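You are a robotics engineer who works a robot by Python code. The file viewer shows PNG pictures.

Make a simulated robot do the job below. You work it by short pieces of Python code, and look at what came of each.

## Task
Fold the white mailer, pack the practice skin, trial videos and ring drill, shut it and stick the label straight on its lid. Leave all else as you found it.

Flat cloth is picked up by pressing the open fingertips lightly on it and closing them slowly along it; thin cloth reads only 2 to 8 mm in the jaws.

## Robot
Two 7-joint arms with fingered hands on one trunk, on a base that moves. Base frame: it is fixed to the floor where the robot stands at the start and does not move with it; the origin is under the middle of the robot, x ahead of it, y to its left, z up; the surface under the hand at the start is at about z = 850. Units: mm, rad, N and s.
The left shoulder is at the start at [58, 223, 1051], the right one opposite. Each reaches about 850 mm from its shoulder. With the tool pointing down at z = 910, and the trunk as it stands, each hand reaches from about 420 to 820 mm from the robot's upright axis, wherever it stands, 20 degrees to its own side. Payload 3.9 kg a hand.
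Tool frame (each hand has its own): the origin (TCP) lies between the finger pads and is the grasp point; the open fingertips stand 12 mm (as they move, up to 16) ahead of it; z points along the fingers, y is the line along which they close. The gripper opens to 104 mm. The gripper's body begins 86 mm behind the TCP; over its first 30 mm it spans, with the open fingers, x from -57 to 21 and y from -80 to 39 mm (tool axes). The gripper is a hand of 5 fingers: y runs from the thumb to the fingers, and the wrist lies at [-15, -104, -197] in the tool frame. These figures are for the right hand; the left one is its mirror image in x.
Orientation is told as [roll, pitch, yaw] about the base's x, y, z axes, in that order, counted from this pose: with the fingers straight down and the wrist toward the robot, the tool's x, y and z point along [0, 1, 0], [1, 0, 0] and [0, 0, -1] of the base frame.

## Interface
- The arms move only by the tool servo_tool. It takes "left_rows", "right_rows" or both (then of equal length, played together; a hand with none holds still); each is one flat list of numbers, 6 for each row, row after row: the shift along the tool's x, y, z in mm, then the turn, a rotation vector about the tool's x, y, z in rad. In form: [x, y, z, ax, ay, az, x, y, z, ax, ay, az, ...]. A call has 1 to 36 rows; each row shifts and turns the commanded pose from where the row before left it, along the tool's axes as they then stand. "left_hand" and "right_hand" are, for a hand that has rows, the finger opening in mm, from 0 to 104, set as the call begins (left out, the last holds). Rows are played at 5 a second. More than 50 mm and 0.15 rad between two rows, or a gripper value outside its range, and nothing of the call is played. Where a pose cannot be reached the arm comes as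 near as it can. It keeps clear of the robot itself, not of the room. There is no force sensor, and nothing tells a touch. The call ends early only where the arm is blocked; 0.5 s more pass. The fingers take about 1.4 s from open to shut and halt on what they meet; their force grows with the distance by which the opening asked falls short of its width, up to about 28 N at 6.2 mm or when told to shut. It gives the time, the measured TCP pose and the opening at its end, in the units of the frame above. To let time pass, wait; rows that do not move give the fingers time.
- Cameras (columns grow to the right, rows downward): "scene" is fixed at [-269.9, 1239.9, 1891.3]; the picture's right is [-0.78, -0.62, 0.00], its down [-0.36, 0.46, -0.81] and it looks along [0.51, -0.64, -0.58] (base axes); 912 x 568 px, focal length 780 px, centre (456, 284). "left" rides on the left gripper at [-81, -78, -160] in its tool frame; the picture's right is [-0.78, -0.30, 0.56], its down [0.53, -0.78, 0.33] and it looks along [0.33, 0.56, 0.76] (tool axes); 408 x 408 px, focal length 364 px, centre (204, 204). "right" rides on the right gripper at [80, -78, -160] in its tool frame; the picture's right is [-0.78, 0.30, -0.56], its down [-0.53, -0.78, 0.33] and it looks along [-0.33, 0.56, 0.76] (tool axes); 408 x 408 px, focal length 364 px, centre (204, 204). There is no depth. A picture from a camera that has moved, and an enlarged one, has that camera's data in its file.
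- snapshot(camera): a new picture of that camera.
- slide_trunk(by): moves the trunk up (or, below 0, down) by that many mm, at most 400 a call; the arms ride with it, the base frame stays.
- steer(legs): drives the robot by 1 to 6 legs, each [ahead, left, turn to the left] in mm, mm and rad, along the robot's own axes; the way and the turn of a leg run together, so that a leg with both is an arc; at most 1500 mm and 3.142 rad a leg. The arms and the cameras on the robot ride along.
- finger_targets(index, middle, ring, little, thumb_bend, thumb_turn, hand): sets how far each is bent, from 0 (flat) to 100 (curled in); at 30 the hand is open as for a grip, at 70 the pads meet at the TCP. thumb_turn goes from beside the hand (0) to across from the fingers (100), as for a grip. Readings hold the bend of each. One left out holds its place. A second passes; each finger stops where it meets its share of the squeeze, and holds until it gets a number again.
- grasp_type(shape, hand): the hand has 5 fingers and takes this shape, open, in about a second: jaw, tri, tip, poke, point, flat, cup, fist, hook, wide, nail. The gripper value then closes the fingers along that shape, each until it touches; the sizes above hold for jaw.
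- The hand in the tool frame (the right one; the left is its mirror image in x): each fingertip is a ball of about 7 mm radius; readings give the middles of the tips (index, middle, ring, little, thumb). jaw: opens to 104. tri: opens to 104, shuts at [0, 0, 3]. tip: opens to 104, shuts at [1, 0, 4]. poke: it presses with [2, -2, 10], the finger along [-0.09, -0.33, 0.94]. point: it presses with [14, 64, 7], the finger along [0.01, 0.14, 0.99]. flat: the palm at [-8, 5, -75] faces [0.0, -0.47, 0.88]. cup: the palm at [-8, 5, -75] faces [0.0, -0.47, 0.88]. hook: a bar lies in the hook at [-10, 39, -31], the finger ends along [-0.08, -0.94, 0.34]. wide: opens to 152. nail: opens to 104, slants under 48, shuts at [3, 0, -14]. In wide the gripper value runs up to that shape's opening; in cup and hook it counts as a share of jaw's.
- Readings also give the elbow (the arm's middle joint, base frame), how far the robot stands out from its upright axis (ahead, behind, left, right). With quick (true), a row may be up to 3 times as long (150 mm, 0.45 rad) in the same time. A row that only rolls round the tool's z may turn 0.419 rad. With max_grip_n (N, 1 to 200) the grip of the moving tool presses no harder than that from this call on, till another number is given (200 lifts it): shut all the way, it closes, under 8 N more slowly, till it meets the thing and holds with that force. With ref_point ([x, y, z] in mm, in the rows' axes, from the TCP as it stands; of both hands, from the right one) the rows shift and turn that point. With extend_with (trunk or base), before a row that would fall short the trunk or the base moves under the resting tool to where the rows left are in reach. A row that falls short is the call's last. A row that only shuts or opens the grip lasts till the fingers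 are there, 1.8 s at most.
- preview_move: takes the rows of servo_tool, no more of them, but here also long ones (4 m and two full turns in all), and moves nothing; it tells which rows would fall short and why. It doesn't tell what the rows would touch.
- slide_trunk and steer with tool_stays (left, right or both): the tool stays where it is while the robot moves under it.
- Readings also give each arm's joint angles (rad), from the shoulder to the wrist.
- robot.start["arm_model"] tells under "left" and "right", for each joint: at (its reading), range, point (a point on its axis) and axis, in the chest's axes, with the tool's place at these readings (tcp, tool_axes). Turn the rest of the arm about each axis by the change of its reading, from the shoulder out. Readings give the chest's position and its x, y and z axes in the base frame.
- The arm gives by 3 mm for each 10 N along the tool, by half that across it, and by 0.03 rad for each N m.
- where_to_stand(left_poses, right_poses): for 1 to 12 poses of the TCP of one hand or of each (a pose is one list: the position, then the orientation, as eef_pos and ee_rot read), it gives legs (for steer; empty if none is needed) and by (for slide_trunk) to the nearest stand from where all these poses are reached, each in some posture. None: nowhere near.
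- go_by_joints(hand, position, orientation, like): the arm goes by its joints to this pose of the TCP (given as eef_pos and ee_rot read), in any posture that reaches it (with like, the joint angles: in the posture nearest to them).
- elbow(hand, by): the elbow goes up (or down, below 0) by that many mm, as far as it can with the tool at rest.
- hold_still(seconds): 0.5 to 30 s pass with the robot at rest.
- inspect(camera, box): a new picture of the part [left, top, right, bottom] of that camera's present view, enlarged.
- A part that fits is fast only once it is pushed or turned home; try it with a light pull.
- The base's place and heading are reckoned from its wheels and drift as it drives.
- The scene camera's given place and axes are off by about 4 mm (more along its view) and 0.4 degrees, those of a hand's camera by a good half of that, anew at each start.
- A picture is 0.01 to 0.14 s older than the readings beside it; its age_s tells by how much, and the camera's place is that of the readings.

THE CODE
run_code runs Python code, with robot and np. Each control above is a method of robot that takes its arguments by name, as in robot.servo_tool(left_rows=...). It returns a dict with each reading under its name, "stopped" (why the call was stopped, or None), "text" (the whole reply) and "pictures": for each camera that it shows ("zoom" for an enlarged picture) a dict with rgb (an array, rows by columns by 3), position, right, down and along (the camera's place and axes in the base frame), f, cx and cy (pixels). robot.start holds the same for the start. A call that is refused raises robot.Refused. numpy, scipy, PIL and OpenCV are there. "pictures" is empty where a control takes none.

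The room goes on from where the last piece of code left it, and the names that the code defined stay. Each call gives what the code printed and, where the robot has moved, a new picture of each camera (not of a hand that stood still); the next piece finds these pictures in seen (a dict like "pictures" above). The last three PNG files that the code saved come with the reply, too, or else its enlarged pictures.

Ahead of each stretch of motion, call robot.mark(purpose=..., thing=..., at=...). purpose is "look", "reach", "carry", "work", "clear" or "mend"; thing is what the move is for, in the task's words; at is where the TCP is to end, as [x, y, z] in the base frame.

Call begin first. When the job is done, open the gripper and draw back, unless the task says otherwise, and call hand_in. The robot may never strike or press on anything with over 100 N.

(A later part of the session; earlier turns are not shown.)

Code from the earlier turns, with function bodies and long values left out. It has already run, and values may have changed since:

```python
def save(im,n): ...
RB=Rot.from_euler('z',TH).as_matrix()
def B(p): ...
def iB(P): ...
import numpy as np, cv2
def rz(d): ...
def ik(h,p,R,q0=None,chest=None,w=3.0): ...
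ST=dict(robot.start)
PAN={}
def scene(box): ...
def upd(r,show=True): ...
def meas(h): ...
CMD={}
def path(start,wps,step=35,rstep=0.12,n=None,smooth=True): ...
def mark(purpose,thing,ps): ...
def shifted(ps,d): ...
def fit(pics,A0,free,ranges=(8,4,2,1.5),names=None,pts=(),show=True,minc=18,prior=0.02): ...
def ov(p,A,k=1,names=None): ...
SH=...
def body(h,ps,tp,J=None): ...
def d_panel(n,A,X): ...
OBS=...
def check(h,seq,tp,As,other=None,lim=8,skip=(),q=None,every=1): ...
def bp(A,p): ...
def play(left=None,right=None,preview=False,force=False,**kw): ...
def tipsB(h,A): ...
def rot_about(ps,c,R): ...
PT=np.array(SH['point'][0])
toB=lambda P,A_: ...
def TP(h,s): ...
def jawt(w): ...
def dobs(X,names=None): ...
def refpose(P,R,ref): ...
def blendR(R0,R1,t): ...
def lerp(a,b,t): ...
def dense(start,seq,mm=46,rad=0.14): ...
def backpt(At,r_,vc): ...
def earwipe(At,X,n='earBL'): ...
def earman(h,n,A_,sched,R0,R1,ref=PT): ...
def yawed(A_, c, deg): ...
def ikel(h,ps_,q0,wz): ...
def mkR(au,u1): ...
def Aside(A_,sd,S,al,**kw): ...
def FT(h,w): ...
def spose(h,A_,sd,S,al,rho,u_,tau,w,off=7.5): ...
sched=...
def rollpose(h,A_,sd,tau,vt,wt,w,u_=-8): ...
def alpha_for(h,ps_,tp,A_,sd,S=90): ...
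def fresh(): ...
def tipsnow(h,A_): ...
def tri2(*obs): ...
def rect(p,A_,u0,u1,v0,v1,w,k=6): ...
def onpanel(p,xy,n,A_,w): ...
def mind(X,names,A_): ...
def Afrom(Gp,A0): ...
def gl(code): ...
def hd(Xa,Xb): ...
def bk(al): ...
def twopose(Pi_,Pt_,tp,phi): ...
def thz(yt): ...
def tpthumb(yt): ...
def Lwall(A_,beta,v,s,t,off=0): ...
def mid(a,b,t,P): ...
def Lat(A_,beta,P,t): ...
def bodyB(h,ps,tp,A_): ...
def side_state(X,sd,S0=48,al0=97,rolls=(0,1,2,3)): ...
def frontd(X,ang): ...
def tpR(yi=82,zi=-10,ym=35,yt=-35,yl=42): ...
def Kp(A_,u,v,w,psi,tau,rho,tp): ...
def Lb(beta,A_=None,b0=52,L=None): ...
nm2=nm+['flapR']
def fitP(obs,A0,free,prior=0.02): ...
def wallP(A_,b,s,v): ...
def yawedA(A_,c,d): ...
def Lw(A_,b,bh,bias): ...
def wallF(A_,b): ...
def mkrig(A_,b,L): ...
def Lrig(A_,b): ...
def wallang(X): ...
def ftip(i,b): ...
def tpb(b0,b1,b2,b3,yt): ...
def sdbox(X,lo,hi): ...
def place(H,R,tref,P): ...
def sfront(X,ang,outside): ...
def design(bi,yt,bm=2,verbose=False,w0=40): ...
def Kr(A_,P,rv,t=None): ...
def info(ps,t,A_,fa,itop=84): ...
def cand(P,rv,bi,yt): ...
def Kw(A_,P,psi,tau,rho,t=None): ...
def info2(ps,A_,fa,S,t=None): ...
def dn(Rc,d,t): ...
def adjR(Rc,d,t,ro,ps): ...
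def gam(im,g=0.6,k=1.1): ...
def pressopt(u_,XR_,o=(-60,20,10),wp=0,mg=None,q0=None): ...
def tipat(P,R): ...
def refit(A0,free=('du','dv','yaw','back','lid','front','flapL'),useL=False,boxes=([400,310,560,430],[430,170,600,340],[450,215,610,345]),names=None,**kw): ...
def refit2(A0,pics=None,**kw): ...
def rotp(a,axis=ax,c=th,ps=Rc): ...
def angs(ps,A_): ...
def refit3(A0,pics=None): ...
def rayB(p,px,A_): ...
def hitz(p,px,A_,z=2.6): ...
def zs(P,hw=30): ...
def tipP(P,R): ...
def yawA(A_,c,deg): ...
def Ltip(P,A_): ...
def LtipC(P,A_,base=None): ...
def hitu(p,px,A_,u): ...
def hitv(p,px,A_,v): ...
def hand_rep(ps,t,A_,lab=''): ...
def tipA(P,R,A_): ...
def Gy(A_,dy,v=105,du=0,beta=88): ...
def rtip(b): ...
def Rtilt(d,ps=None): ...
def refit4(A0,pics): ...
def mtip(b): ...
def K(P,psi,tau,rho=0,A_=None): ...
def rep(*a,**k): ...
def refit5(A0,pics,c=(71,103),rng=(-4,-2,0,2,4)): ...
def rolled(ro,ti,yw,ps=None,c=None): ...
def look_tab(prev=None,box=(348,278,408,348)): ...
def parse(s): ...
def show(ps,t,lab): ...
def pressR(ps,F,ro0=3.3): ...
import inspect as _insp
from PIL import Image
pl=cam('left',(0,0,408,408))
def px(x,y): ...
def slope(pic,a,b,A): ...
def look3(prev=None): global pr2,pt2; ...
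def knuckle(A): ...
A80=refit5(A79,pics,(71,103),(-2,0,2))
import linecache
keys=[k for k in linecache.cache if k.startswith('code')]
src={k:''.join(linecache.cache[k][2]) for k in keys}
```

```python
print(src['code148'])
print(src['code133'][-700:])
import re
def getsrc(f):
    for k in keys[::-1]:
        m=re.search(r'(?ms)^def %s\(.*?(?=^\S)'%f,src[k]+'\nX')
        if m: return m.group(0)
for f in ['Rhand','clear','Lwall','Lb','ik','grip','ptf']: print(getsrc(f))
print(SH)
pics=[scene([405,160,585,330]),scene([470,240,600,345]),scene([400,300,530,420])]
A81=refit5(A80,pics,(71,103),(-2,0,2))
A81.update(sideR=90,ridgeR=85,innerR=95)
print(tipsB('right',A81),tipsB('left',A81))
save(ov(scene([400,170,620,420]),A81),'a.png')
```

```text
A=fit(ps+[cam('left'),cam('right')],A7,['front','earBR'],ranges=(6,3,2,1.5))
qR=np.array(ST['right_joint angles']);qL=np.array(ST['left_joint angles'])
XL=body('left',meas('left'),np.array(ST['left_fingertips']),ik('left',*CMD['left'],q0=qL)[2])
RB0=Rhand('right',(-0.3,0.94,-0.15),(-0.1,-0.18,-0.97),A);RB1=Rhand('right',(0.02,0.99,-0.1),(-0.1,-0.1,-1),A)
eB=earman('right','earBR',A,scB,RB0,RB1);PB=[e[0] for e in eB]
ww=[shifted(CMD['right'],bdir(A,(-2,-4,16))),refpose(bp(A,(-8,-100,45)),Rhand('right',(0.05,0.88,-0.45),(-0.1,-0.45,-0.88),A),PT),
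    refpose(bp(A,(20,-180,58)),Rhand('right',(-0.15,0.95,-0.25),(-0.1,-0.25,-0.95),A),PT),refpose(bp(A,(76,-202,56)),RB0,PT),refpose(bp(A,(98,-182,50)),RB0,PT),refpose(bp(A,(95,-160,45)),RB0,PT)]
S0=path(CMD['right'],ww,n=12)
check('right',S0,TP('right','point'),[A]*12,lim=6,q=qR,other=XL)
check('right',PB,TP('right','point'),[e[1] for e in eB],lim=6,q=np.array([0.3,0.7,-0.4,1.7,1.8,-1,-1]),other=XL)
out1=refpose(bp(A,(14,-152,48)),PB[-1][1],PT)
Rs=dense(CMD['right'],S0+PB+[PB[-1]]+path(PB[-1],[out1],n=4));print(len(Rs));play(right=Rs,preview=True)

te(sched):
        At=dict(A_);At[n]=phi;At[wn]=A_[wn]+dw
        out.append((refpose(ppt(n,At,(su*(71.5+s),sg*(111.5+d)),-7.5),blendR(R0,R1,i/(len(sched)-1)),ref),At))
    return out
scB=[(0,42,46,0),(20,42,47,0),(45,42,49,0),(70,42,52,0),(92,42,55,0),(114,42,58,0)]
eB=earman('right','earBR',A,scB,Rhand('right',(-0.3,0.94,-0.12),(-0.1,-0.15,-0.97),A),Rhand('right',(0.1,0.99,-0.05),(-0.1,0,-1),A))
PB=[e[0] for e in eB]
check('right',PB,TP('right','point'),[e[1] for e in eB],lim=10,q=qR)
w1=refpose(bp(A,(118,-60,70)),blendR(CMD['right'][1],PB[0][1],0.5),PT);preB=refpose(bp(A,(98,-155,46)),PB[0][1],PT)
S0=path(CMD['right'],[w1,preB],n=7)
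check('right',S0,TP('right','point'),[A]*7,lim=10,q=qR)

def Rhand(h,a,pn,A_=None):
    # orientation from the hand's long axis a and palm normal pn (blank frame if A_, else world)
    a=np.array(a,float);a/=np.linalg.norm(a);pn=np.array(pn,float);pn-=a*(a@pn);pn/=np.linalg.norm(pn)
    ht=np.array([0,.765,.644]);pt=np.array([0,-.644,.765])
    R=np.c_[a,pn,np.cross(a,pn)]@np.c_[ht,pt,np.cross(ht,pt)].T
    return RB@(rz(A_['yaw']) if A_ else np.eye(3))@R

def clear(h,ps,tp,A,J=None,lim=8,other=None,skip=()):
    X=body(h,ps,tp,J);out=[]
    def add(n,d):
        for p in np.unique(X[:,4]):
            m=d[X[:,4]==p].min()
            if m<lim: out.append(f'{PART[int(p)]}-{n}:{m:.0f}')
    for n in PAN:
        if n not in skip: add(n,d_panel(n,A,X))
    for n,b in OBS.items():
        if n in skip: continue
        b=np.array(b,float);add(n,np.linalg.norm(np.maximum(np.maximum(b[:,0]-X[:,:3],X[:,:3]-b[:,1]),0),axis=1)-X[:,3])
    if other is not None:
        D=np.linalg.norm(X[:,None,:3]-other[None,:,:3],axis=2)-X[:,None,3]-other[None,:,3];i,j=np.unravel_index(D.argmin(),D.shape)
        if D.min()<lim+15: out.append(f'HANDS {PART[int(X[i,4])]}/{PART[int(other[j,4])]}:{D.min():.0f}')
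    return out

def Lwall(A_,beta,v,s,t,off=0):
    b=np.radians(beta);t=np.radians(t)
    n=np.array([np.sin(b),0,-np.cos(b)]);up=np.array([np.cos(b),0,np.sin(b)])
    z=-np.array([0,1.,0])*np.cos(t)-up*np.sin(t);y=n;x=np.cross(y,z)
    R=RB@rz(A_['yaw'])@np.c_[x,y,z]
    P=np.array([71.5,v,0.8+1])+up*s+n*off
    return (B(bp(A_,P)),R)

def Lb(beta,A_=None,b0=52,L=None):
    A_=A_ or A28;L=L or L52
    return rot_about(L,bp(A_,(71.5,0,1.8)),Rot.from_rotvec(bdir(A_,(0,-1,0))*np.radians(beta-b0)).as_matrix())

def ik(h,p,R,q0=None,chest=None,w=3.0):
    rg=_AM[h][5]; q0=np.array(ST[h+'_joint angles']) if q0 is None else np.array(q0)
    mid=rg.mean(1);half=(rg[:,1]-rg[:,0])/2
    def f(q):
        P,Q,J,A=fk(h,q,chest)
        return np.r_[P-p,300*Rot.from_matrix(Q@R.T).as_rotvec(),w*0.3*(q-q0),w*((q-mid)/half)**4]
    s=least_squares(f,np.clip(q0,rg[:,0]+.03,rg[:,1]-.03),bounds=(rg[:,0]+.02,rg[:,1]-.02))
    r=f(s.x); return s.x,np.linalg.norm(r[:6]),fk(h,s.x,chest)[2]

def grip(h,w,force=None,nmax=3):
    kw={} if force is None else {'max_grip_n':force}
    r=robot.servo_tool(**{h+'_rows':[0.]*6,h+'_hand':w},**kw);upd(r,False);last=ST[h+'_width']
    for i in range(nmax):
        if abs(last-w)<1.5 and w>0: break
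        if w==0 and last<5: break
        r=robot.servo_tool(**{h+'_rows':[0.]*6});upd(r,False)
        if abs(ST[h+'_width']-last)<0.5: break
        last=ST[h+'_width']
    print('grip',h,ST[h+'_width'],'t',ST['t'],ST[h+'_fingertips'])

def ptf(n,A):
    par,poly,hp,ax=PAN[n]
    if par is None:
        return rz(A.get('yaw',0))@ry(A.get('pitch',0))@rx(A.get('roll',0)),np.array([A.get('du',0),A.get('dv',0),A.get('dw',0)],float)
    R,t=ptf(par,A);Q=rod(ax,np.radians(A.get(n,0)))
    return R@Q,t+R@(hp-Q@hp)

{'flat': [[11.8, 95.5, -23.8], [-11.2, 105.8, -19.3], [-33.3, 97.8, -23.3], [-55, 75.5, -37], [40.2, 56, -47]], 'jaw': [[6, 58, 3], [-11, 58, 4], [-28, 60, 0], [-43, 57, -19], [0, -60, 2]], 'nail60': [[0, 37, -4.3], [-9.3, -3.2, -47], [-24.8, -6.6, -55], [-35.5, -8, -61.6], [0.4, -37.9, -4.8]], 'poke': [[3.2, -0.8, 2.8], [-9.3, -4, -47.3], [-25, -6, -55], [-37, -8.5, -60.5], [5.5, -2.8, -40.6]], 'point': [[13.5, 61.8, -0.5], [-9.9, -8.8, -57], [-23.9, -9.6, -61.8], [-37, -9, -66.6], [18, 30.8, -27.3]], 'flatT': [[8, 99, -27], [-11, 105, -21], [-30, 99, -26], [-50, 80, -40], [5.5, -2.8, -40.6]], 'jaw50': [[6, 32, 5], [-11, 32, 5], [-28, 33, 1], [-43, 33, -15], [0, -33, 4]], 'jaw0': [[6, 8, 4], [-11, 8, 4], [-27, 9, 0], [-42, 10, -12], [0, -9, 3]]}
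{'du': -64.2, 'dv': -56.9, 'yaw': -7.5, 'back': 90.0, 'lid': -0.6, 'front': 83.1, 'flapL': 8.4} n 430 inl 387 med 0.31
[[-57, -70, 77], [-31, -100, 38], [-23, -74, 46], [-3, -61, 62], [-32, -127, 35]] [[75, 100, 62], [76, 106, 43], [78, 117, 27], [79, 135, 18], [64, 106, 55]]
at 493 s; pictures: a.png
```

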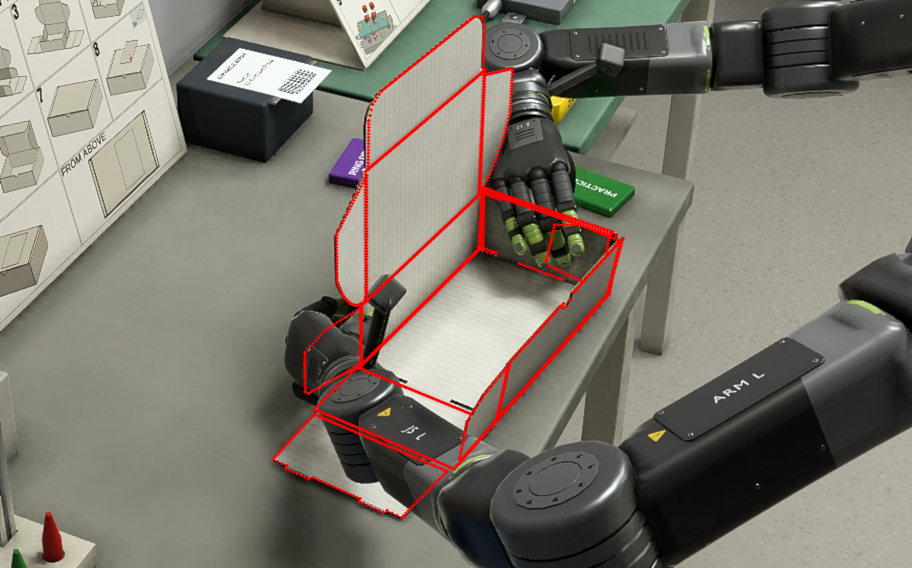

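```python
A=dict(A81,back=84,front=83.5,earBL=92,earFL=92,flapR=0)
import io,contextlib
def tablecl(h,ps,tp):
    X=body(h,ps,tp);return dobs(X,['table']).min()
for yaw in (5,12,18,25):
    row=[]
    for du in (-70,-90,-110,-130,-150):
        At=dict(A,yaw=yaw,du=du,dv=-60)
        m=[]
        for u0 in (-30,-42):
            SP=[spose('left',At,'L',s[0],s[1],s[2],s[3]+(u0+30)*(1-i/8),s[4],s[5]) for i,s in enumerate(sched)]
            und=shifted(SP[0][0],(0,0,-12))
            m.append(min([tablecl('left',und,TP('left',jawt(104)))]+[tablecl('left',p[0],TP('left',jawt(s[5]))) for p,s in zip(SP,sched)]))
        row.append(np.round(m).astype(int).tolist())
    print(yaw,row)
print(getsrc('jawt'),getsrc('ftip'))
Image.fromarray(pl['rgb']).resize((50,50)).save('a.png')
```

```text
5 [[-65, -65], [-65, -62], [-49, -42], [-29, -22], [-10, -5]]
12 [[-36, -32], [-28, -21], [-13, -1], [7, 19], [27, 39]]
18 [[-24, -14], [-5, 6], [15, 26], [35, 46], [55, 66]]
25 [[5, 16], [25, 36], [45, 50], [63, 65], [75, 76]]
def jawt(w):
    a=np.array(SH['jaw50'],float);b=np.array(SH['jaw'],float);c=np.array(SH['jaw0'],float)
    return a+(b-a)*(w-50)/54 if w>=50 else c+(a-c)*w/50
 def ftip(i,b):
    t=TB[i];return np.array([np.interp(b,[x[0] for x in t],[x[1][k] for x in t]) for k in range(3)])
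at 493 s; pictures: a.png
```

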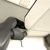

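```python
Anow=dict(A81,back=90,front=83.5,earBL=-12,earFL=0,flapR=0,earBR=90,earFR=90)
piv=(-32,-113)
A1=yawA(Anow,piv,25.5); print({k:round(float(A1[k]),1) for k in ('du','dv','yaw')})
L0=shifted(meas('left'),(0,0,0.5))
pw=bp(Anow,(piv[0],piv[1],0))
Ls=[rot_about(L0,pw,rz(d)) for d in np.linspace(0,25.5,8)]
qL=np.array(ST['left_joint angles']);qR=np.array(ST['right_joint angles'])
tl=np.array(ST['left_fingertips'])
q=check('left',Ls[::3]+[Ls[-1]],tl,[yawA(Anow,piv,d) for d in (0,10.9,21.9,25.5)],lim=3,q=qL)
def Lp(A_,u,v,w,t,g=0):
    t=np.radians(t);z=np.array([0,-np.cos(t),-np.sin(t)]);y=np.array([1.,0,0]);x=np.cross(y,z)
    return (B(bp(A_,(u,v,w))),RB@rz(A_['yaw']+g)@np.c_[x,y,z])
A2=dict(A1,back=84)
KK=[((74,150,52,26,-5),60,-12,0),((60,172,47,30,-22),104,-12,0),((16,174,45,30,-22),104,20,0),((-28,174,45,30,-22),104,57,0),((-27,152,45,30,0),104,60,0),((-5,146,45,30,0),62,60,52),((0,125,45,30,0),30,86,86),((0,108,45,30,0),30,104,104)]
for k,w_,eb,ef in KK:
    print(k,end=' ');q=check('left',[Lp(A2,*k)],TP('left',jawt(w_)),[dict(A2,earBL=eb,earFL=ef)],lim=6,q=q)
def Rpin(A_,th,u=-9,v=10,w=8.8,g=0):
    t=np.radians(th);y=np.array([0,np.cos(t),np.sin(t)]);z=np.array([0,np.sin(t),-np.cos(t)]);x=np.cross(y,z)
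    return refpose(bp(A_,(u,v,w)),RB@rz(A_['yaw']+g)@np.c_[x,y,z],(0,-60,2))
def rt(b): return np.array([ftip(i,b) for i in range(4)]+[[0,-60,2]])
print(np.round(rt(10)),np.round(rt(70)))
for g in (0,-15):
  q=qR
  for th,b,e in ((35,70,104),(35,10,63),(12,10,63),(12,38,92),(45,70,92)):
    print(g,th,b,np.round([toB(iB(Rpin(A2,th,g=g)[0]+Rpin(A2,th,g=g)[1]@t),A2) for t in rt(b)[:3]]).astype(int).tolist(),end=' ')
    q=check('right',[Rpin(A2,th,g=g)],rt(b),[dict(A2,earBL=e,earFL=e)],lim=6,q=q)
Image.fromarray(pl['rgb']).resize((50,50)).save('a.png')
```

```text
{'du': -115.2, 'dv': -47.3, 'yaw': 18.0}
0  [ 1.3  0.9 -1.8  1.5  0.4  0.3  2.2] elb [-290.  398.  262.] idx-back:-4 mid-back:-4 ring-back:0 thumb-back:-1 idx-lid:2 mid-earBL:-3 ring-earBL:-10 lit-earBL:-9 thumb-earBL:1
1  [ 0.8  1.  -1.3  1.8  0.5 -0.1  1.9] elb [-368.  429.  209.] idx-back:-4 mid-back:-4 ring-back:-0 thumb-back:-1 idx-lid:2 mid-earBL:-4 ring-earBL:-10 lit-earBL:-9 thumb-earBL:1
2  [ 0.1  0.9 -0.6  2.1  0.3 -0.3  1.8] elb [-462.  412.  135.] idx-back:-4 mid-back:-3 ring-back:0 thumb-back:-1 idx-lid:2 mid-earBL:-3 ring-earBL:-9 lit-earBL:-9 thumb-earBL:1
3  [-0.   0.8 -0.4  2.1  0.3 -0.4  1.7] elb [-499.  389.  107.] idx-back:-4 mid-back:-4 ring-back:0 thumb-back:-1 idx-lid:2 mid-earBL:-3 ring-earBL:-10 lit-earBL:-9 thumb-earBL:1
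(74, 150, 52, 26, -5) 0  [ 0.1  1.1 -0.6  2.1  0.6 -0.2  1.6] elb [-469.  451.  195.] 
(60, 172, 47, 30, -22) 0  [ 1.1  1.3 -1.7  1.9  0.1  0.2  2.2] elb [-412.  471.  291.] 
(16, 174, 45, 30, -22) 0  [ 0.9  1.4 -1.6  2.   0.3  0.2  2. ] elb [-438.  477.  292.] idx-earBL:-4 mid-earBL:3
(-28, 174, 45, 30, -22) 0  [ 0.6  1.4 -1.3  2.2  0.6  0.1  1.6] elb [-464.  481.  291.] idx-earBL:-7 mid-earBL:2
(-27, 152, 45, 30, 0) 0  [-0.4  1.  -0.2  2.4  0.2 -0.4  1.8] elb [-571.  423.  159.] idx-earBL:-0 thumb-earFL:2
(-5, 146, 45, 30, 0) 0  [-0.3  0.9 -0.3  2.3  0.3 -0.4  1.7] elb [-553.  419.  148.] idx-earBL:-6 mid-earBL:2 thumb-earFL:-4 lit-sideL:6
(0, 125, 45, 30, 0) 0  [-0.3  0.9 -0.3  2.3  0.3 -0.5  1.6] elb [-542.  401.  123.] idx-earBL:-5 mid-earBL:3 thumb-earFL:-2 lit-sideL:5
(0, 108, 45, 30, 0) 0  [-0.2  0.8 -0.3  2.3  0.3 -0.6  1.6] elb [-537.  383.  104.] idx-earBL:-5 mid-earBL:3 thumb-earFL:-3 lit-sideL:5
[[  9.  84. -11.]
 [-11.  89.  -4.]
 [-32.  86. -14.]
 [-50.  71. -31.]
 [  0. -60.   2.]] [[  6.   7.   4.]
 [-11.   7.   4.]
 [-27.   8.   0.]
 [-42.  10. -12.]
 [  0. -60.   2.]]
0 35 70 [[-15, 66, 46], [2, 66, 46], [18, 65, 49]] 0  [ 0.7  0.3 -0.9  1.5  1.9 -1.2 -1.2] elb [-288. -382.  107.] thumb-bottom:-2 thumb-table:-0
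0 35 10 [[-18, 120, 101], [2, 129, 100], [23, 120, 105]] 0  [ 0.7  0.3 -0.8  1.5  1.9 -1.2 -1.2] elb [-290. -379.  104.] thumb-bottom:-2 thumb-table:-0
0 12 10 [[-18, 148, 51], [2, 155, 46], [23, 149, 54]] 0  [ 0.9  0.3 -1.1  1.6  1.6 -1.2 -0.9] elb [-244. -372.  152.] thumb-bottom:-2 mid-earBL:6 ring-earBL:-7 lit-earBL:-7 idx-earFL:-8 thumb-table:-0
0 12 38 [[-15, 116, 30], [2, 117, 29], [19, 116, 31]] 0  [ 1.   0.3 -1.2  1.6  1.6 -1.1 -0.9] elb [-239. -376.  160.] thumb-bottom:-2 mid-earBL:0 ring-earBL:-5 lit-earBL:-7 idx-earFL:-4 mid-earFL:3 thumb-table:-0
0 45 70 [[-15, 59, 55], [2, 59, 55], [18, 57, 58]] 0  [ 0.6  0.3 -0.7  1.4  2.  -1.3 -1.4] elb [-307. -371.   87.] thumb-bottom:-2 wrist-sideR:-1 wrist-ridgeR:-2 wrist-innerR:-2 thumb-table:-0
-15 35 70 [[0, 66, 46], [16, 61, 46], [31, 56, 49]] 0  [ 0.6  0.4 -0.8  1.7  1.7 -1.  -1. ] elb [-315. -401.   93.] thumb-bottom:-2 thumb-table:-0
-15 35 10 [[11, 119, 101], [32, 122, 100], [50, 108, 105]] 0  [ 0.6  0.4 -0.8  1.7  1.7 -1.  -1. ] elb [-318. -397.   89.] thumb-bottom:-2 thumb-table:-0
-15 12 10 [[18, 145, 51], [39, 147, 46], [58, 136, 54]] 0  [ 0.9  0.3 -1.1  1.7  1.3 -1.1 -0.6] elb [-260. -380.  135.] thumb-bottom:-2 lit-back:-0 lit-lid:3 idx-earBL:-7 mid-earBL:-7 ring-earBL:-7 lit-earBL:-7 lit-flapL:2 thumb-table:-0
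-15 12 38 [[13, 114, 30], [29, 110, 29], [45, 105, 31]] 0  [ 0.9  0.4 -1.1  1.7  1.4 -1.  -0.6] elb [-254. -385.  144.] thumb-bottom:-2 idx-earBL:-6 mid-earBL:-8 ring-earBL:-6 lit-earBL:5 thumb-table:-0
-15 45 70 [[-2, 59, 55], [14, 54, 55], [29, 48, 58]] 0  [ 0.5  0.3 -0.6  1.6  1.8 -1.  -1.2] elb [-347. -384.   65.] thumb-bottom:-2 wrist-earFR:0 wrist-sideR:-1 wrist-ridgeR:-2 wrist-innerR:-2 thumb-table:-0
at 493 s; pictures: a.png
```

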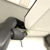

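```python
Rs=[rot_about(CMD['right'],pw,rz(d)) for d in np.linspace(0,8,8)]
ok=play(left=Ls,right=Rs,preview=True)
if ok:
    mark('carry','white mailer: swing its left side over the table edge',Ls[-1])
    upd(robot.finger_targets(middle=68,thumb_bend=68,hand='right'),False)
    r=play(left=Ls,right=Rs)
    pics=[scene([405,160,585,330]),scene([470,240,620,365]),scene([420,300,580,440])]
    A82=refit5(dict(A1,back=90),pics,piv,(-4,-2,0,2))
    print(tipsB('right',A82),tipsB('left',A82))
    save(ov(scene([400,170,660,440]),A82),'a.png')
```

```text
PREVIEW: every row is in reach

NOTE ["left joints allow a turn about the tool's z of: [6.283, -3.142]", "right joints allow a turn about the tool's z of: [4.363, -0.349]"]
t 496.7
left [-91.8  71.9  55.5] fingers 0.0  err [-3.  -1.5  1. ] [0.1 0.1 0.2] q [ 0.31  1.08 -0.92  2.17 -0.32 -0.46  2.62] elb [-439.  441.  179.]
right [-110.5 -175.4   36.9] fingers 68.4  err [0.9 1.3 0.8] [0.3 0.2 0.4] q [ 0.98  0.42 -0.98  0.94  2.16 -1.86 -1.38] elb [-245. -406.  172.]
{'du': -120.4, 'dv': -52.0, 'yaw': 19.2, 'back': 84.0, 'lid': 4.9, 'front': 88.9, 'flapL': 9.8} n 394 inl 380 med 0.23
[[-37, -61, 80], [-23, -104, 34], [-8, -76, 49], [17, -69, 66], [-33, -127, 29]] [[81, 99, 64], [81, 107, 44], [84, 118, 29], [85, 135, 19], [69, 106, 57]]
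at 497 s; pictures: scene, right, left, a.png
```

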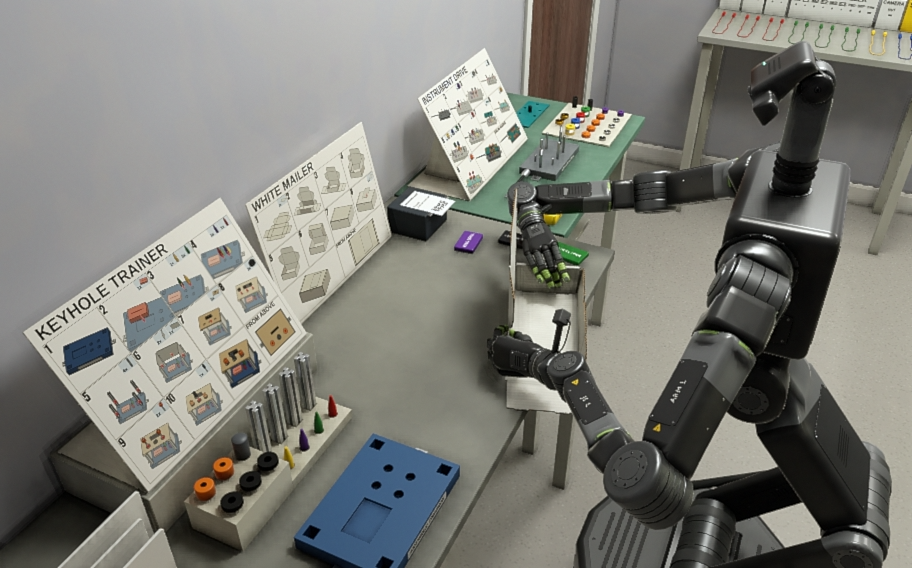

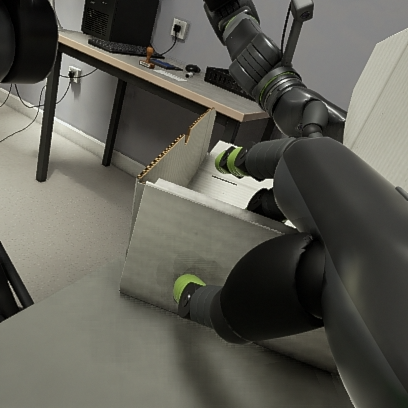

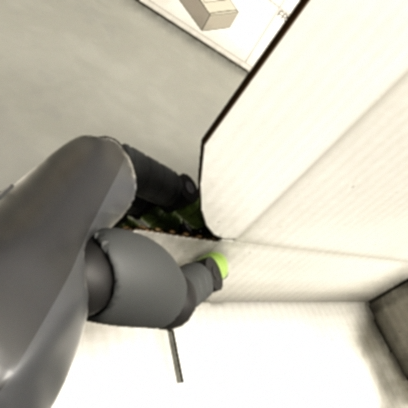

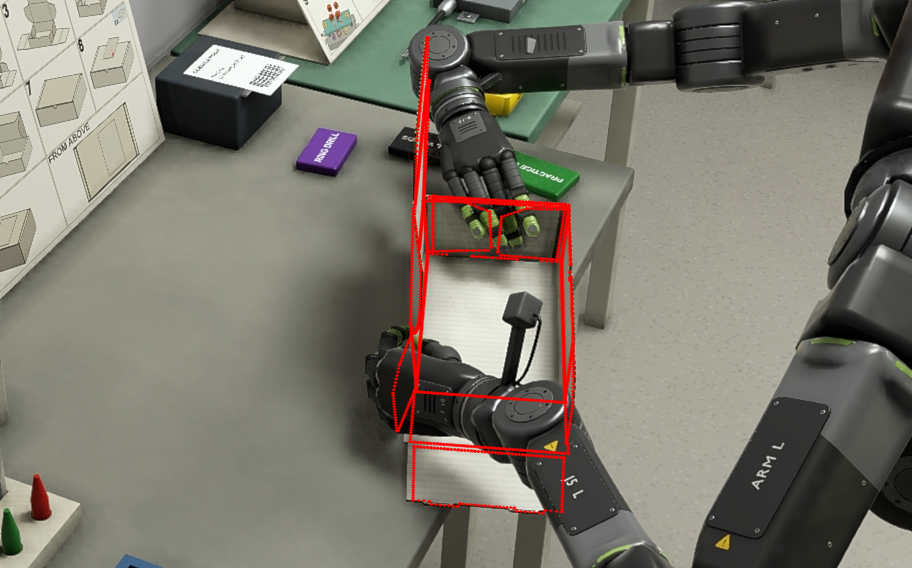

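```python
print(nm2)
nm3=['bottom','front','back','lid','tuck','flapL','sideL','innerL','earFL','sideR']
print(list(PAN))
pics=[scene([440,165,600,320]),scene([470,280,620,420])]
for du in (0,3,6,9):
    t=dict(A82,front=83.5,back=89,lid=0,du=A82['du']+du)
    t=fit(pics,t,['du','dv','yaw','back'],names=[n for n in nm3 if n in PAN],ranges=(3,2,1.5))
    t2=fit(pics,t,['du','dv','yaw','back','front','lid'],names=[n for n in nm3 if n in PAN],ranges=(2,1.5))
    if du==6: A83=t2
print(tipsB('right',A83),tipsB('left',A83))
save(ov(pics[1],A83),'a.png');save(ov(pics[0],A83),'b.png')
```

```text
['bottom', 'front', 'back', 'lid', 'tuck', 'flapL', 'earBL', 'earFL', 'sideL', 'innerL', 'flapR']
['bottom', 'front', 'back', 'lid', 'tuck', 'earBL', 'earFL', 'flapL', 'sideL', 'ridgeL', 'innerL', 'earBR', 'earFR', 'flapR', 'sideR', 'ridgeR', 'innerR']
{'du': -118.9, 'dv': -51.5, 'yaw': 19.5, 'back': 89.1} n 61 inl 53 med 0.27
{'du': -119.9, 'dv': -51.8, 'yaw': 19.3, 'back': 89.2, 'front': 84.5, 'lid': -0.6} n 60 inl 53 med 0.23
{'du': -114.1, 'dv': -49.8, 'yaw': 19.4, 'back': 90.2} n 163 inl 156 med 0.19
{'du': -114.6, 'dv': -49.9, 'yaw': 19.3, 'back': 92.4, 'front': 83.9, 'lid': -3.2} n 164 inl 157 med 0.19
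{'du': -114.2, 'dv': -49.8, 'yaw': 19.3, 'back': 89.0} n 268 inl 261 med 0.24
{'du': -115.1, 'dv': -50.1, 'yaw': 19.2, 'back': 88.7, 'front': 84.3, 'lid': 0.2} n 269 inl 262 med 0.18
{'du': -114.2, 'dv': -49.8, 'yaw': 19.3, 'back': 89.0} n 268 inl 264 med 0.21
{'du': -115.1, 'dv': -50.1, 'yaw': 19.2, 'back': 88.7, 'front': 84.3, 'lid': 0.2} n 270 inl 262 med 0.18
[[-43, -62, 80], [-29, -105, 34], [-13, -76, 49], [12, -69, 66], [-38, -127, 29]] [[75, 99, 64], [76, 107, 44], [78, 118, 29], [79, 135, 19], [63, 106, 57]]
at 497 s; pictures: a.png, b.png
```

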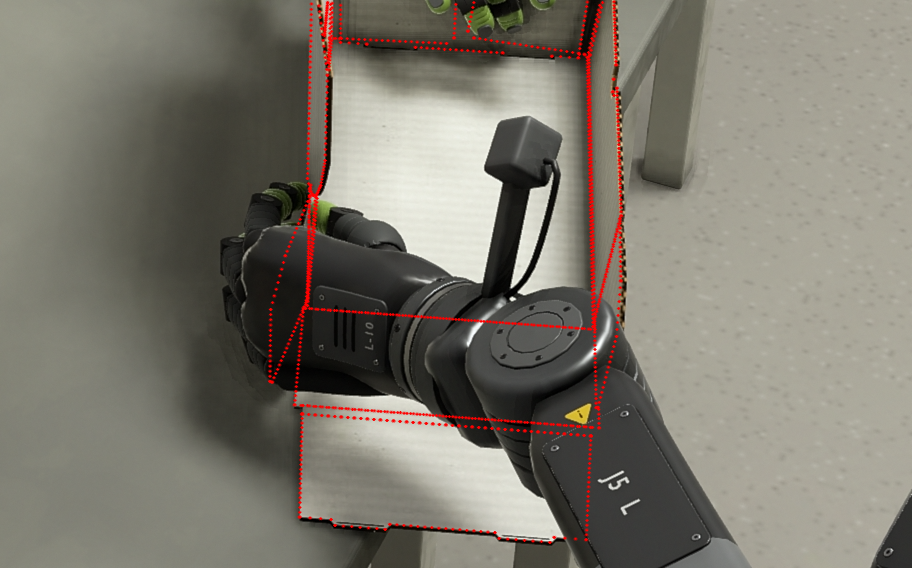

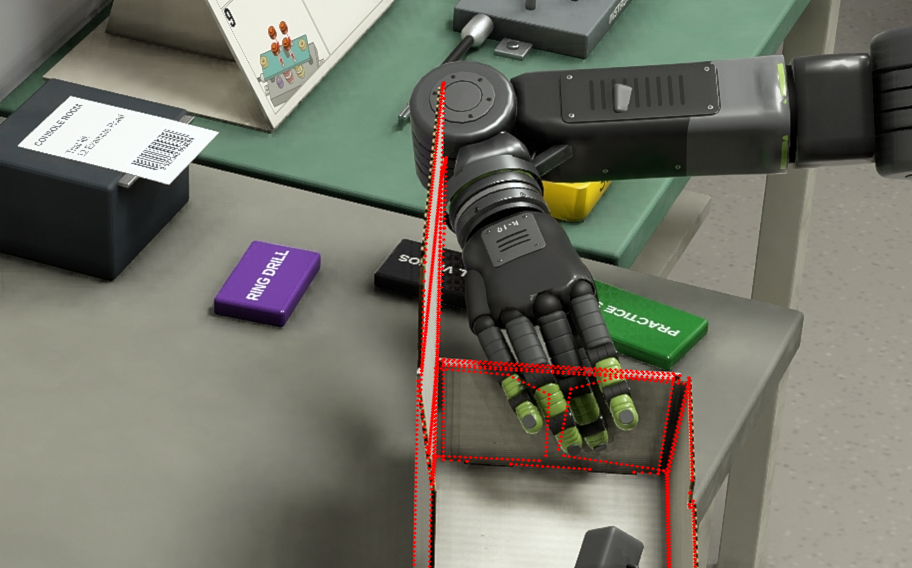

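```python
A=dict(A83,earBL=-12,earFL=0,flapR=0,earBR=90,earFR=90,sideR=90,ridgeR=85,innerR=95)
def ori_of(ps): return ps[1]
TH=(0,-60,2)
R0_=CMD['right'];Rp=Rpin(A,35,v=18,w=5.0)
w1=shifted(R0_,(0,0,3))
w2=refpose(bp(A,(-26,-165,62)),blendR(R0_[1],Rp[1],0.35),TH)
w3=refpose(bp(A,(-22,-135,100)),blendR(R0_[1],Rp[1],0.75),TH)
w4=refpose(bp(A,(-14,-60,95)),Rp[1],TH)
w5=Rpin(A,35,v=12,w=35)
S=dense(R0_,[w1]+path(w1,[w2,w3,w4,w5],n=9)+[Rpin(A,35,v=18,w=13),Rp])
XL=body('left',meas('left'),np.array(ST['left_fingertips']),ik('left',*CMD['left'],q0=np.array(ST['left_joint angles']))[2])
q=np.array(ST['right_joint angles'])
for i,s in enumerate(S):
    print(np.round(toB(iB(s[0]),A)),end=' ');q=check('right',[s],jawt(min(104,12+15*(i+1))),[A],lim=6,q=q,other=XL)
play(right=S,preview=True)
Image.fromarray(pl['rgb']).resize((50,50)).save('a.png')
```

```text
[ -38. -121.   39.] 0  [ 1.1  0.5 -1.2  1.   2.3 -1.8 -1.4] elb [-237. -420.  192.] lit-earBR:2 idx-earFR:2 mid-earFR:5 ring-sideR:5 lit-sideR:-2 idx-ridgeR:4 ring-ridgeR:2 lit-ridgeR:-4 idx-innerR:0 mid-innerR:4 ring-innerR:2 lit-innerR:-4
[ -30. -121.   71.] 0  [ 1.1  0.5 -1.1  1.1  2.3 -1.7 -1.4] elb [-242. -437.  199.] 
[ -25. -114.   99.] 0  [ 1.   0.6 -1.   1.2  2.3 -1.7 -1.3] elb [-250. -449.  198.] 
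[-23. -98. 128.] 0  [ 1.   0.6 -0.9  1.4  2.2 -1.6 -1.2] elb [-261. -457.  189.] 
[-20. -75. 135.] 0  [ 0.9  0.6 -0.8  1.5  2.2 -1.5 -1.2] elb [-269. -453.  173.] 
[-17. -43. 134.] 0  [ 0.9  0.5 -0.8  1.5  2.1 -1.4 -1.2] elb [-271. -440.  158.] 
[-14. -11. 131.] 0  [ 0.8  0.5 -0.7  1.6  2.  -1.3 -1.1] elb [-274. -426.  144.] 
[-12.  15. 121.] 0  [ 0.8  0.4 -0.8  1.6  2.  -1.3 -1.1] elb [-273. -410.  135.] 
[-10.  39.  99.] 0  [ 0.8  0.4 -0.8  1.6  1.9 -1.3 -1.1] elb [-275. -396.  124.] 
[-9. 60. 71.] 0  [ 0.7  0.3 -0.8  1.6  1.9 -1.2 -1.2] elb [-281. -381.  112.] 
[-9. 66. 49.] 0  [ 0.7  0.3 -0.8  1.5  1.9 -1.2 -1.2] elb [-286. -376.  104.] thumb-bottom:2 thumb-table:4 HANDS ring/thumb:12
[-9. 66. 41.] 0  [ 0.7  0.3 -0.8  1.5  1.9 -1.2 -1.2] elb [-289. -374.  102.] thumb-bottom:-6 thumb-table:-4 HANDS ring/thumb:10
PREVIEW: every row is in reach
at 497 s; pictures: scene, a.png
```

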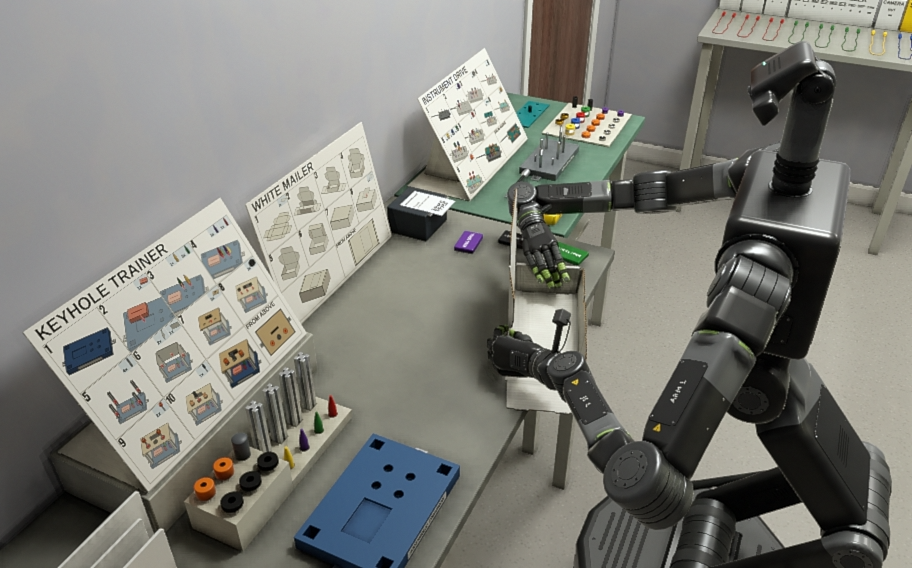

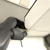

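```python
Rp=Rpin(A,42,v=20,w=5.0)
w2=refpose(bp(A,(-26,-165,62)),blendR(R0_[1],Rp[1],0.35),TH)
w3=refpose(bp(A,(-22,-135,100)),blendR(R0_[1],Rp[1],0.75),TH)
w4=refpose(bp(A,(-14,-60,95)),Rp[1],TH)
w5=Rpin(A,42,v=15,w=35)
S=dense(R0_,[w1]+path(w1,[w2,w3,w4,w5],n=9)+[Rpin(A,42,v=20,w=13),Rp])
q=check('right',S[-5:],jawt(104),A,lim=8,q=np.array([0.8,0.5,-0.7,1.6,2,-1.3,-1.1]),other=XL)
XR=body('right',Rp,jawt(104),ik('right',*Rp,q0=q)[2])
A2=dict(A,back=84)
KK=[((73,125,55,24,-2),40,-12,0),((74,150,52,26,-8),70,-12,0),((60,172,47,30,-22),104,-12,0),((16,174,46,30,-22),104,20,0),((-28,174,46,30,-22),104,57,0),((-27,153,46,30,-4),104,60,0),((-5,146,46,30,-4),62,60,52),((0,126,46,30,-4),30,86,86),((0,112,46,30,-4),30,100,100)]
q=np.array(ST['left_joint angles'])
for k,w_,eb,ef in KK:
    print(k,end=' ');q=check('left',[Lp(A2,*k)],TP('left',jawt(w_)),[dict(A2,earBL=eb,earFL=ef)],lim=6,q=q,other=XR)
print(min(d_panel(n,dict(A2,earBL=e,earFL=e),XR).min() for n in ('earBL','earFL') for e in (70,80,90,100)))
play(right=S,preview=True)
play(left=dense(CMD['left'],[Lp(A2,*k[0]) for k in KK]),preview=True)
Image.fromarray(pl['rgb']).resize((50,50)).save('a.png')
```

```text
0  [ 0.7  0.4 -0.7  1.6  2.  -1.3 -1.2] elb [-285. -403.  117.] 
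1  [ 0.7  0.4 -0.7  1.6  2.  -1.3 -1.2] elb [-289. -387.  106.] 
2  [ 0.7  0.3 -0.7  1.5  1.9 -1.3 -1.2] elb [-295. -372.   95.] 
3  [ 0.7  0.3 -0.7  1.5  1.9 -1.3 -1.3] elb [-301. -367.   89.] thumb-bottom:2 thumb-table:4 HANDS ring/thumb:22
4  [ 0.6  0.3 -0.8  1.5  1.9 -1.3 -1.3] elb [-302. -366.   87.] thumb-bottom:-6 wrist-sideR:6 wrist-ridgeR:4 wrist-innerR:4 thumb-table:-4 HANDS ring/thumb:19
(73, 125, 55, 24, -2) 0  [ 0.1  1.1 -0.6  2.1  0.1 -0.3  2.1] elb [-465.  439.  170.] 
(74, 150, 52, 26, -8) 0  [ 0.2  1.2 -0.8  2.1  0.5 -0.1  1.8] elb [-458.  459.  212.] 
(60, 172, 47, 30, -22) 0  [ 1.1  1.3 -1.7  1.9  0.2  0.2  2.2] elb [-417.  473.  289.] 
(16, 174, 46, 30, -22) 0  [ 0.8  1.4 -1.5  2.1  0.4  0.1  1.9] elb [-443.  479.  288.] idx-earBL:-4 mid-earBL:2
(-28, 174, 46, 30, -22) 0  [ 0.3  1.4 -1.   2.2  0.7  0.1  1.5] elb [-474.  481.  281.] idx-earBL:-7 mid-earBL:2
(-27, 153, 46, 30, -4) 0  [-0.4  1.  -0.2  2.4  0.3 -0.4  1.7] elb [-567.  427.  162.] idx-earBL:-3 mid-earBL:4 thumb-earFL:2
(-5, 146, 46, 30, -4) 0  [-0.3  1.  -0.3  2.3  0.4 -0.4  1.6] elb [-547.  425.  153.] idx-earBL:-8 mid-earBL:-0 thumb-earFL:-1
(0, 126, 46, 30, -4) 0  [-0.2  0.9 -0.3  2.3  0.4 -0.5  1.6] elb [-535.  409.  129.] idx-earBL:-6 mid-earBL:3 thumb-earFL:0
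(0, 112, 46, 30, -4) 0  [-0.2  0.8 -0.4  2.3  0.4 -0.5  1.5] elb [-531.  395.  113.] idx-earBL:-6 mid-earBL:2 thumb-earFL:-1
10.210609277572221
PREVIEW: every row is in reach

PREVIEW: every row is in reach
at 497 s; pictures: scene, a.png
```

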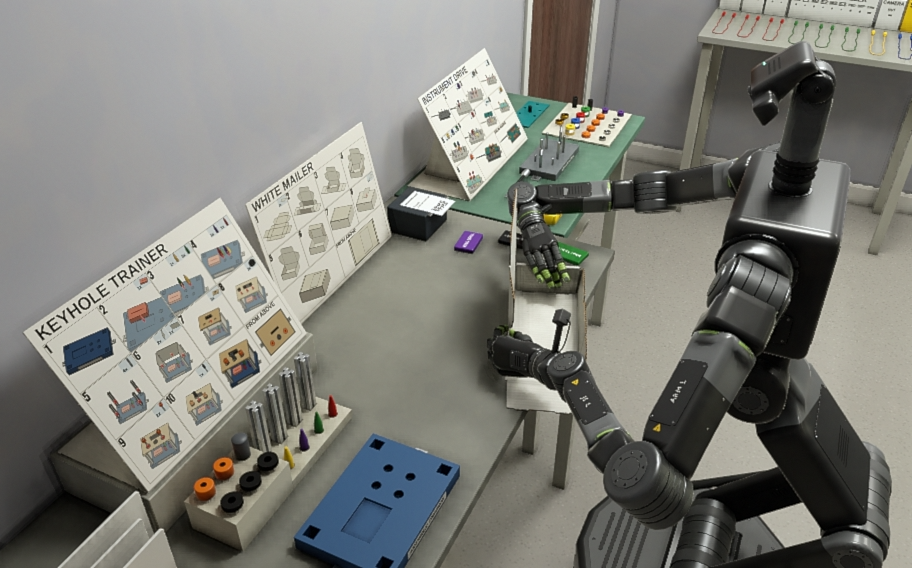

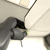

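```python
mark('reach','white mailer: hold its floor down',Rp)
r=play(right=S,right_hand=104,max_grip_n=200)
print(ST['right_bend'],ST['right_fingertips'])
nm3=['bottom','front','back','lid','tuck','flapL','sideL','innerL','earFL','sideR']
def refit6(A0,dus=(-4,0,4),free2=('back','front'),pics=None,names=None):
    pics=pics or [scene([440,165,600,320]),scene([470,280,620,420])];best=None
    for du in dus:
        t=dict(A0,du=A0['du']+du)
        with contextlib.redirect_stdout(io.StringIO()) as f:
            t=fit(pics,t,['du','dv','yaw','back'],names=names or nm3,ranges=(4,2,1.5))
            t=fit(pics,t,['du','dv','yaw']+list(free2),names=names or nm3,ranges=(2,1.5))
        s=f.getvalue().strip().split('\n')[-1];inl=int(s.split('inl')[1].split()[0])
        if best is None or inl>best[0]: best=(inl,t,s)
    print(best[2]);return best[1]
A84=refit6(A)
print(tipsB('right',A84),tipsB('left',A84))
p=scene([470,230,630,420]);save(p['rgb'],'a.png')
p=zs(bp(A84,(0,-110,30)),35);save(p['rgb'],'b.png')
```

```text
NOTE ["right joints allow a turn about the tool's z of: [0.873, -2.094]"]
t 499.6
left [-91.1  72.5  55.1] fingers 0.0  err [-2.3 -1.   0.6] [-0.   0.1 -0. ] q [ 0.31  1.08 -0.92  2.16 -0.32 -0.45  2.63] elb [-440.  441.  183.]
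right [-145.6    5.4   51.9] jaw 99.0  err [-1.2 -1.3  5.3] [-0.2 -0.1  0.3] q [ 0.75  0.37 -0.93  1.46  2.08 -1.16 -1.37] elb [-284. -394.  116.]
[31.0, 30.0, 30.0, 30.0, 32.0, 97.0] [[6.7, 57.2, 3.7], [-11.1, 59.4, 3.7], [-26.5, 60.2, -0.4], [-42.7, 56.7, -18.9], [1.4, -57.0, 2.9]]
{'du': -113.6, 'dv': -53.2, 'yaw': 17.8, 'back': 87.6, 'front': 83.9} n 64 inl 54 med 0.34
[[-21, 110, 87], [-3, 113, 89], [12, 111, 92], [29, 97, 104], [-13, 25, 12]] [[73, 106, 64], [74, 113, 43], [76, 123, 28], [77, 141, 19], [62, 112, 56]]
at 500 s; pictures: scene, right, a.png, b.png
```

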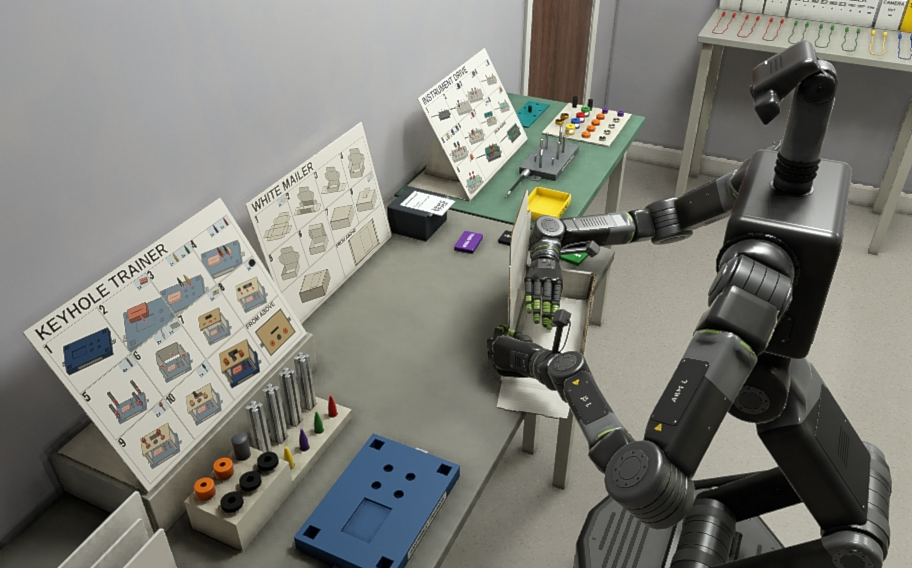

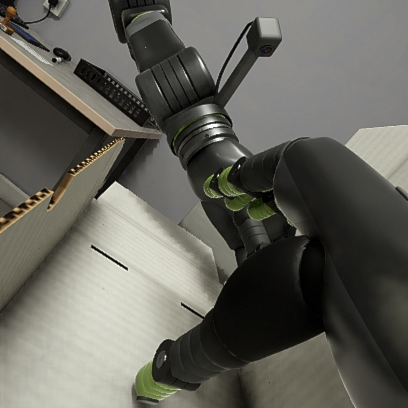

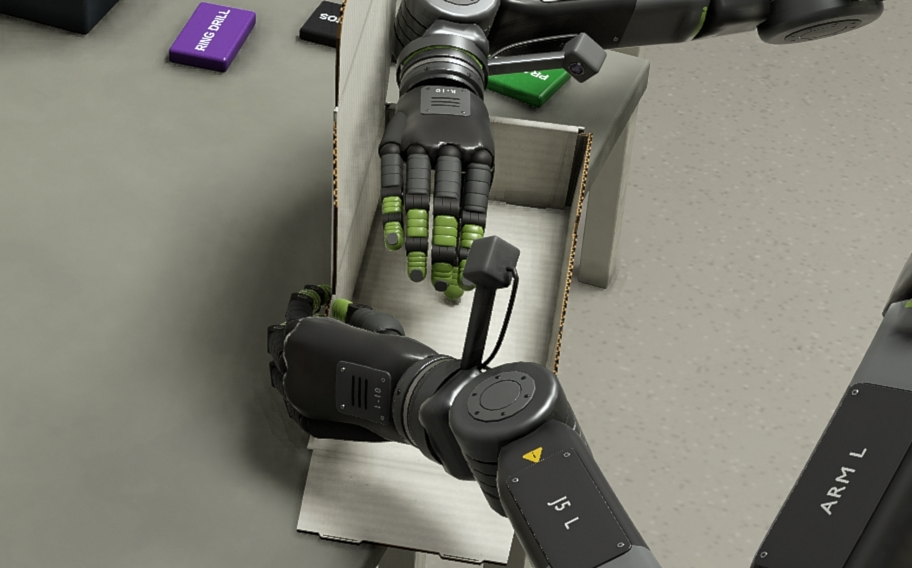

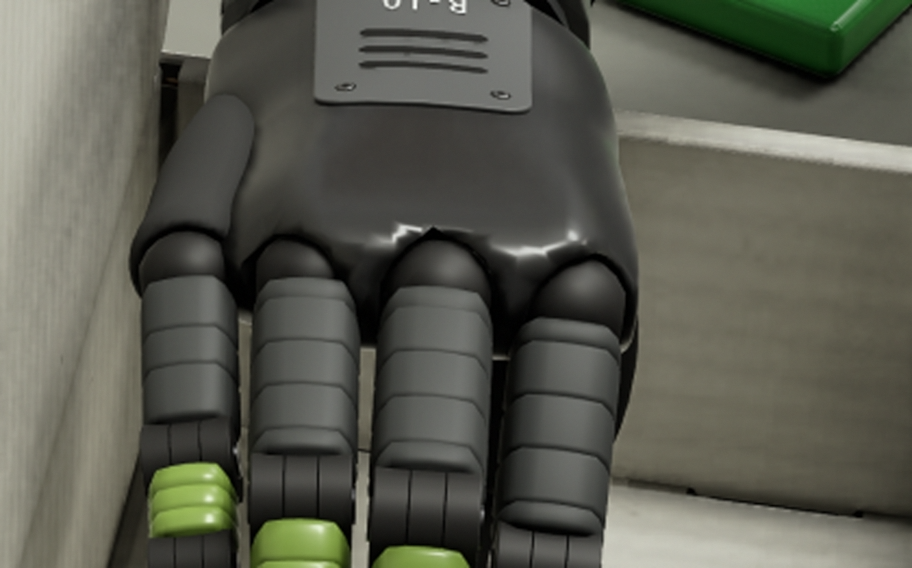

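```python
pics=[scene([440,165,600,320]),scene([470,280,620,420])]
res=[]
for dy in (-4,-6,-8,-10):
    res.append(refit6(yawA(A,(71,103),dy),dus=(-2,2),pics=pics))
A84=res[1]
print(tipsB('right',A84),tipsB('left',A84))
save(ov(pics[1],A84),'a.png');save(ov(pics[0],A84),'b.png')
```

```text
{'du': -129.6, 'dv': -44.3, 'yaw': 12.5, 'back': 88.6, 'front': 84.2} n 271 inl 265 med 0.14
{'du': -129.6, 'dv': -44.3, 'yaw': 12.5, 'back': 88.6, 'front': 84.2} n 271 inl 264 med 0.15
{'du': -129.6, 'dv': -44.3, 'yaw': 12.5, 'back': 88.6, 'front': 84.2} n 271 inl 264 med 0.15
{'du': -129.7, 'dv': -44.4, 'yaw': 12.5, 'back': 88.6, 'front': 80.0} n 233 inl 220 med 0.2
[[-17, 96, 87], [0, 100, 89], [16, 99, 92], [34, 87, 104], [-1, 11, 12]] [[76, 100, 64], [77, 107, 43], [78, 117, 28], [77, 135, 19], [65, 105, 56]]
at 500 s; pictures: a.png, b.png
```

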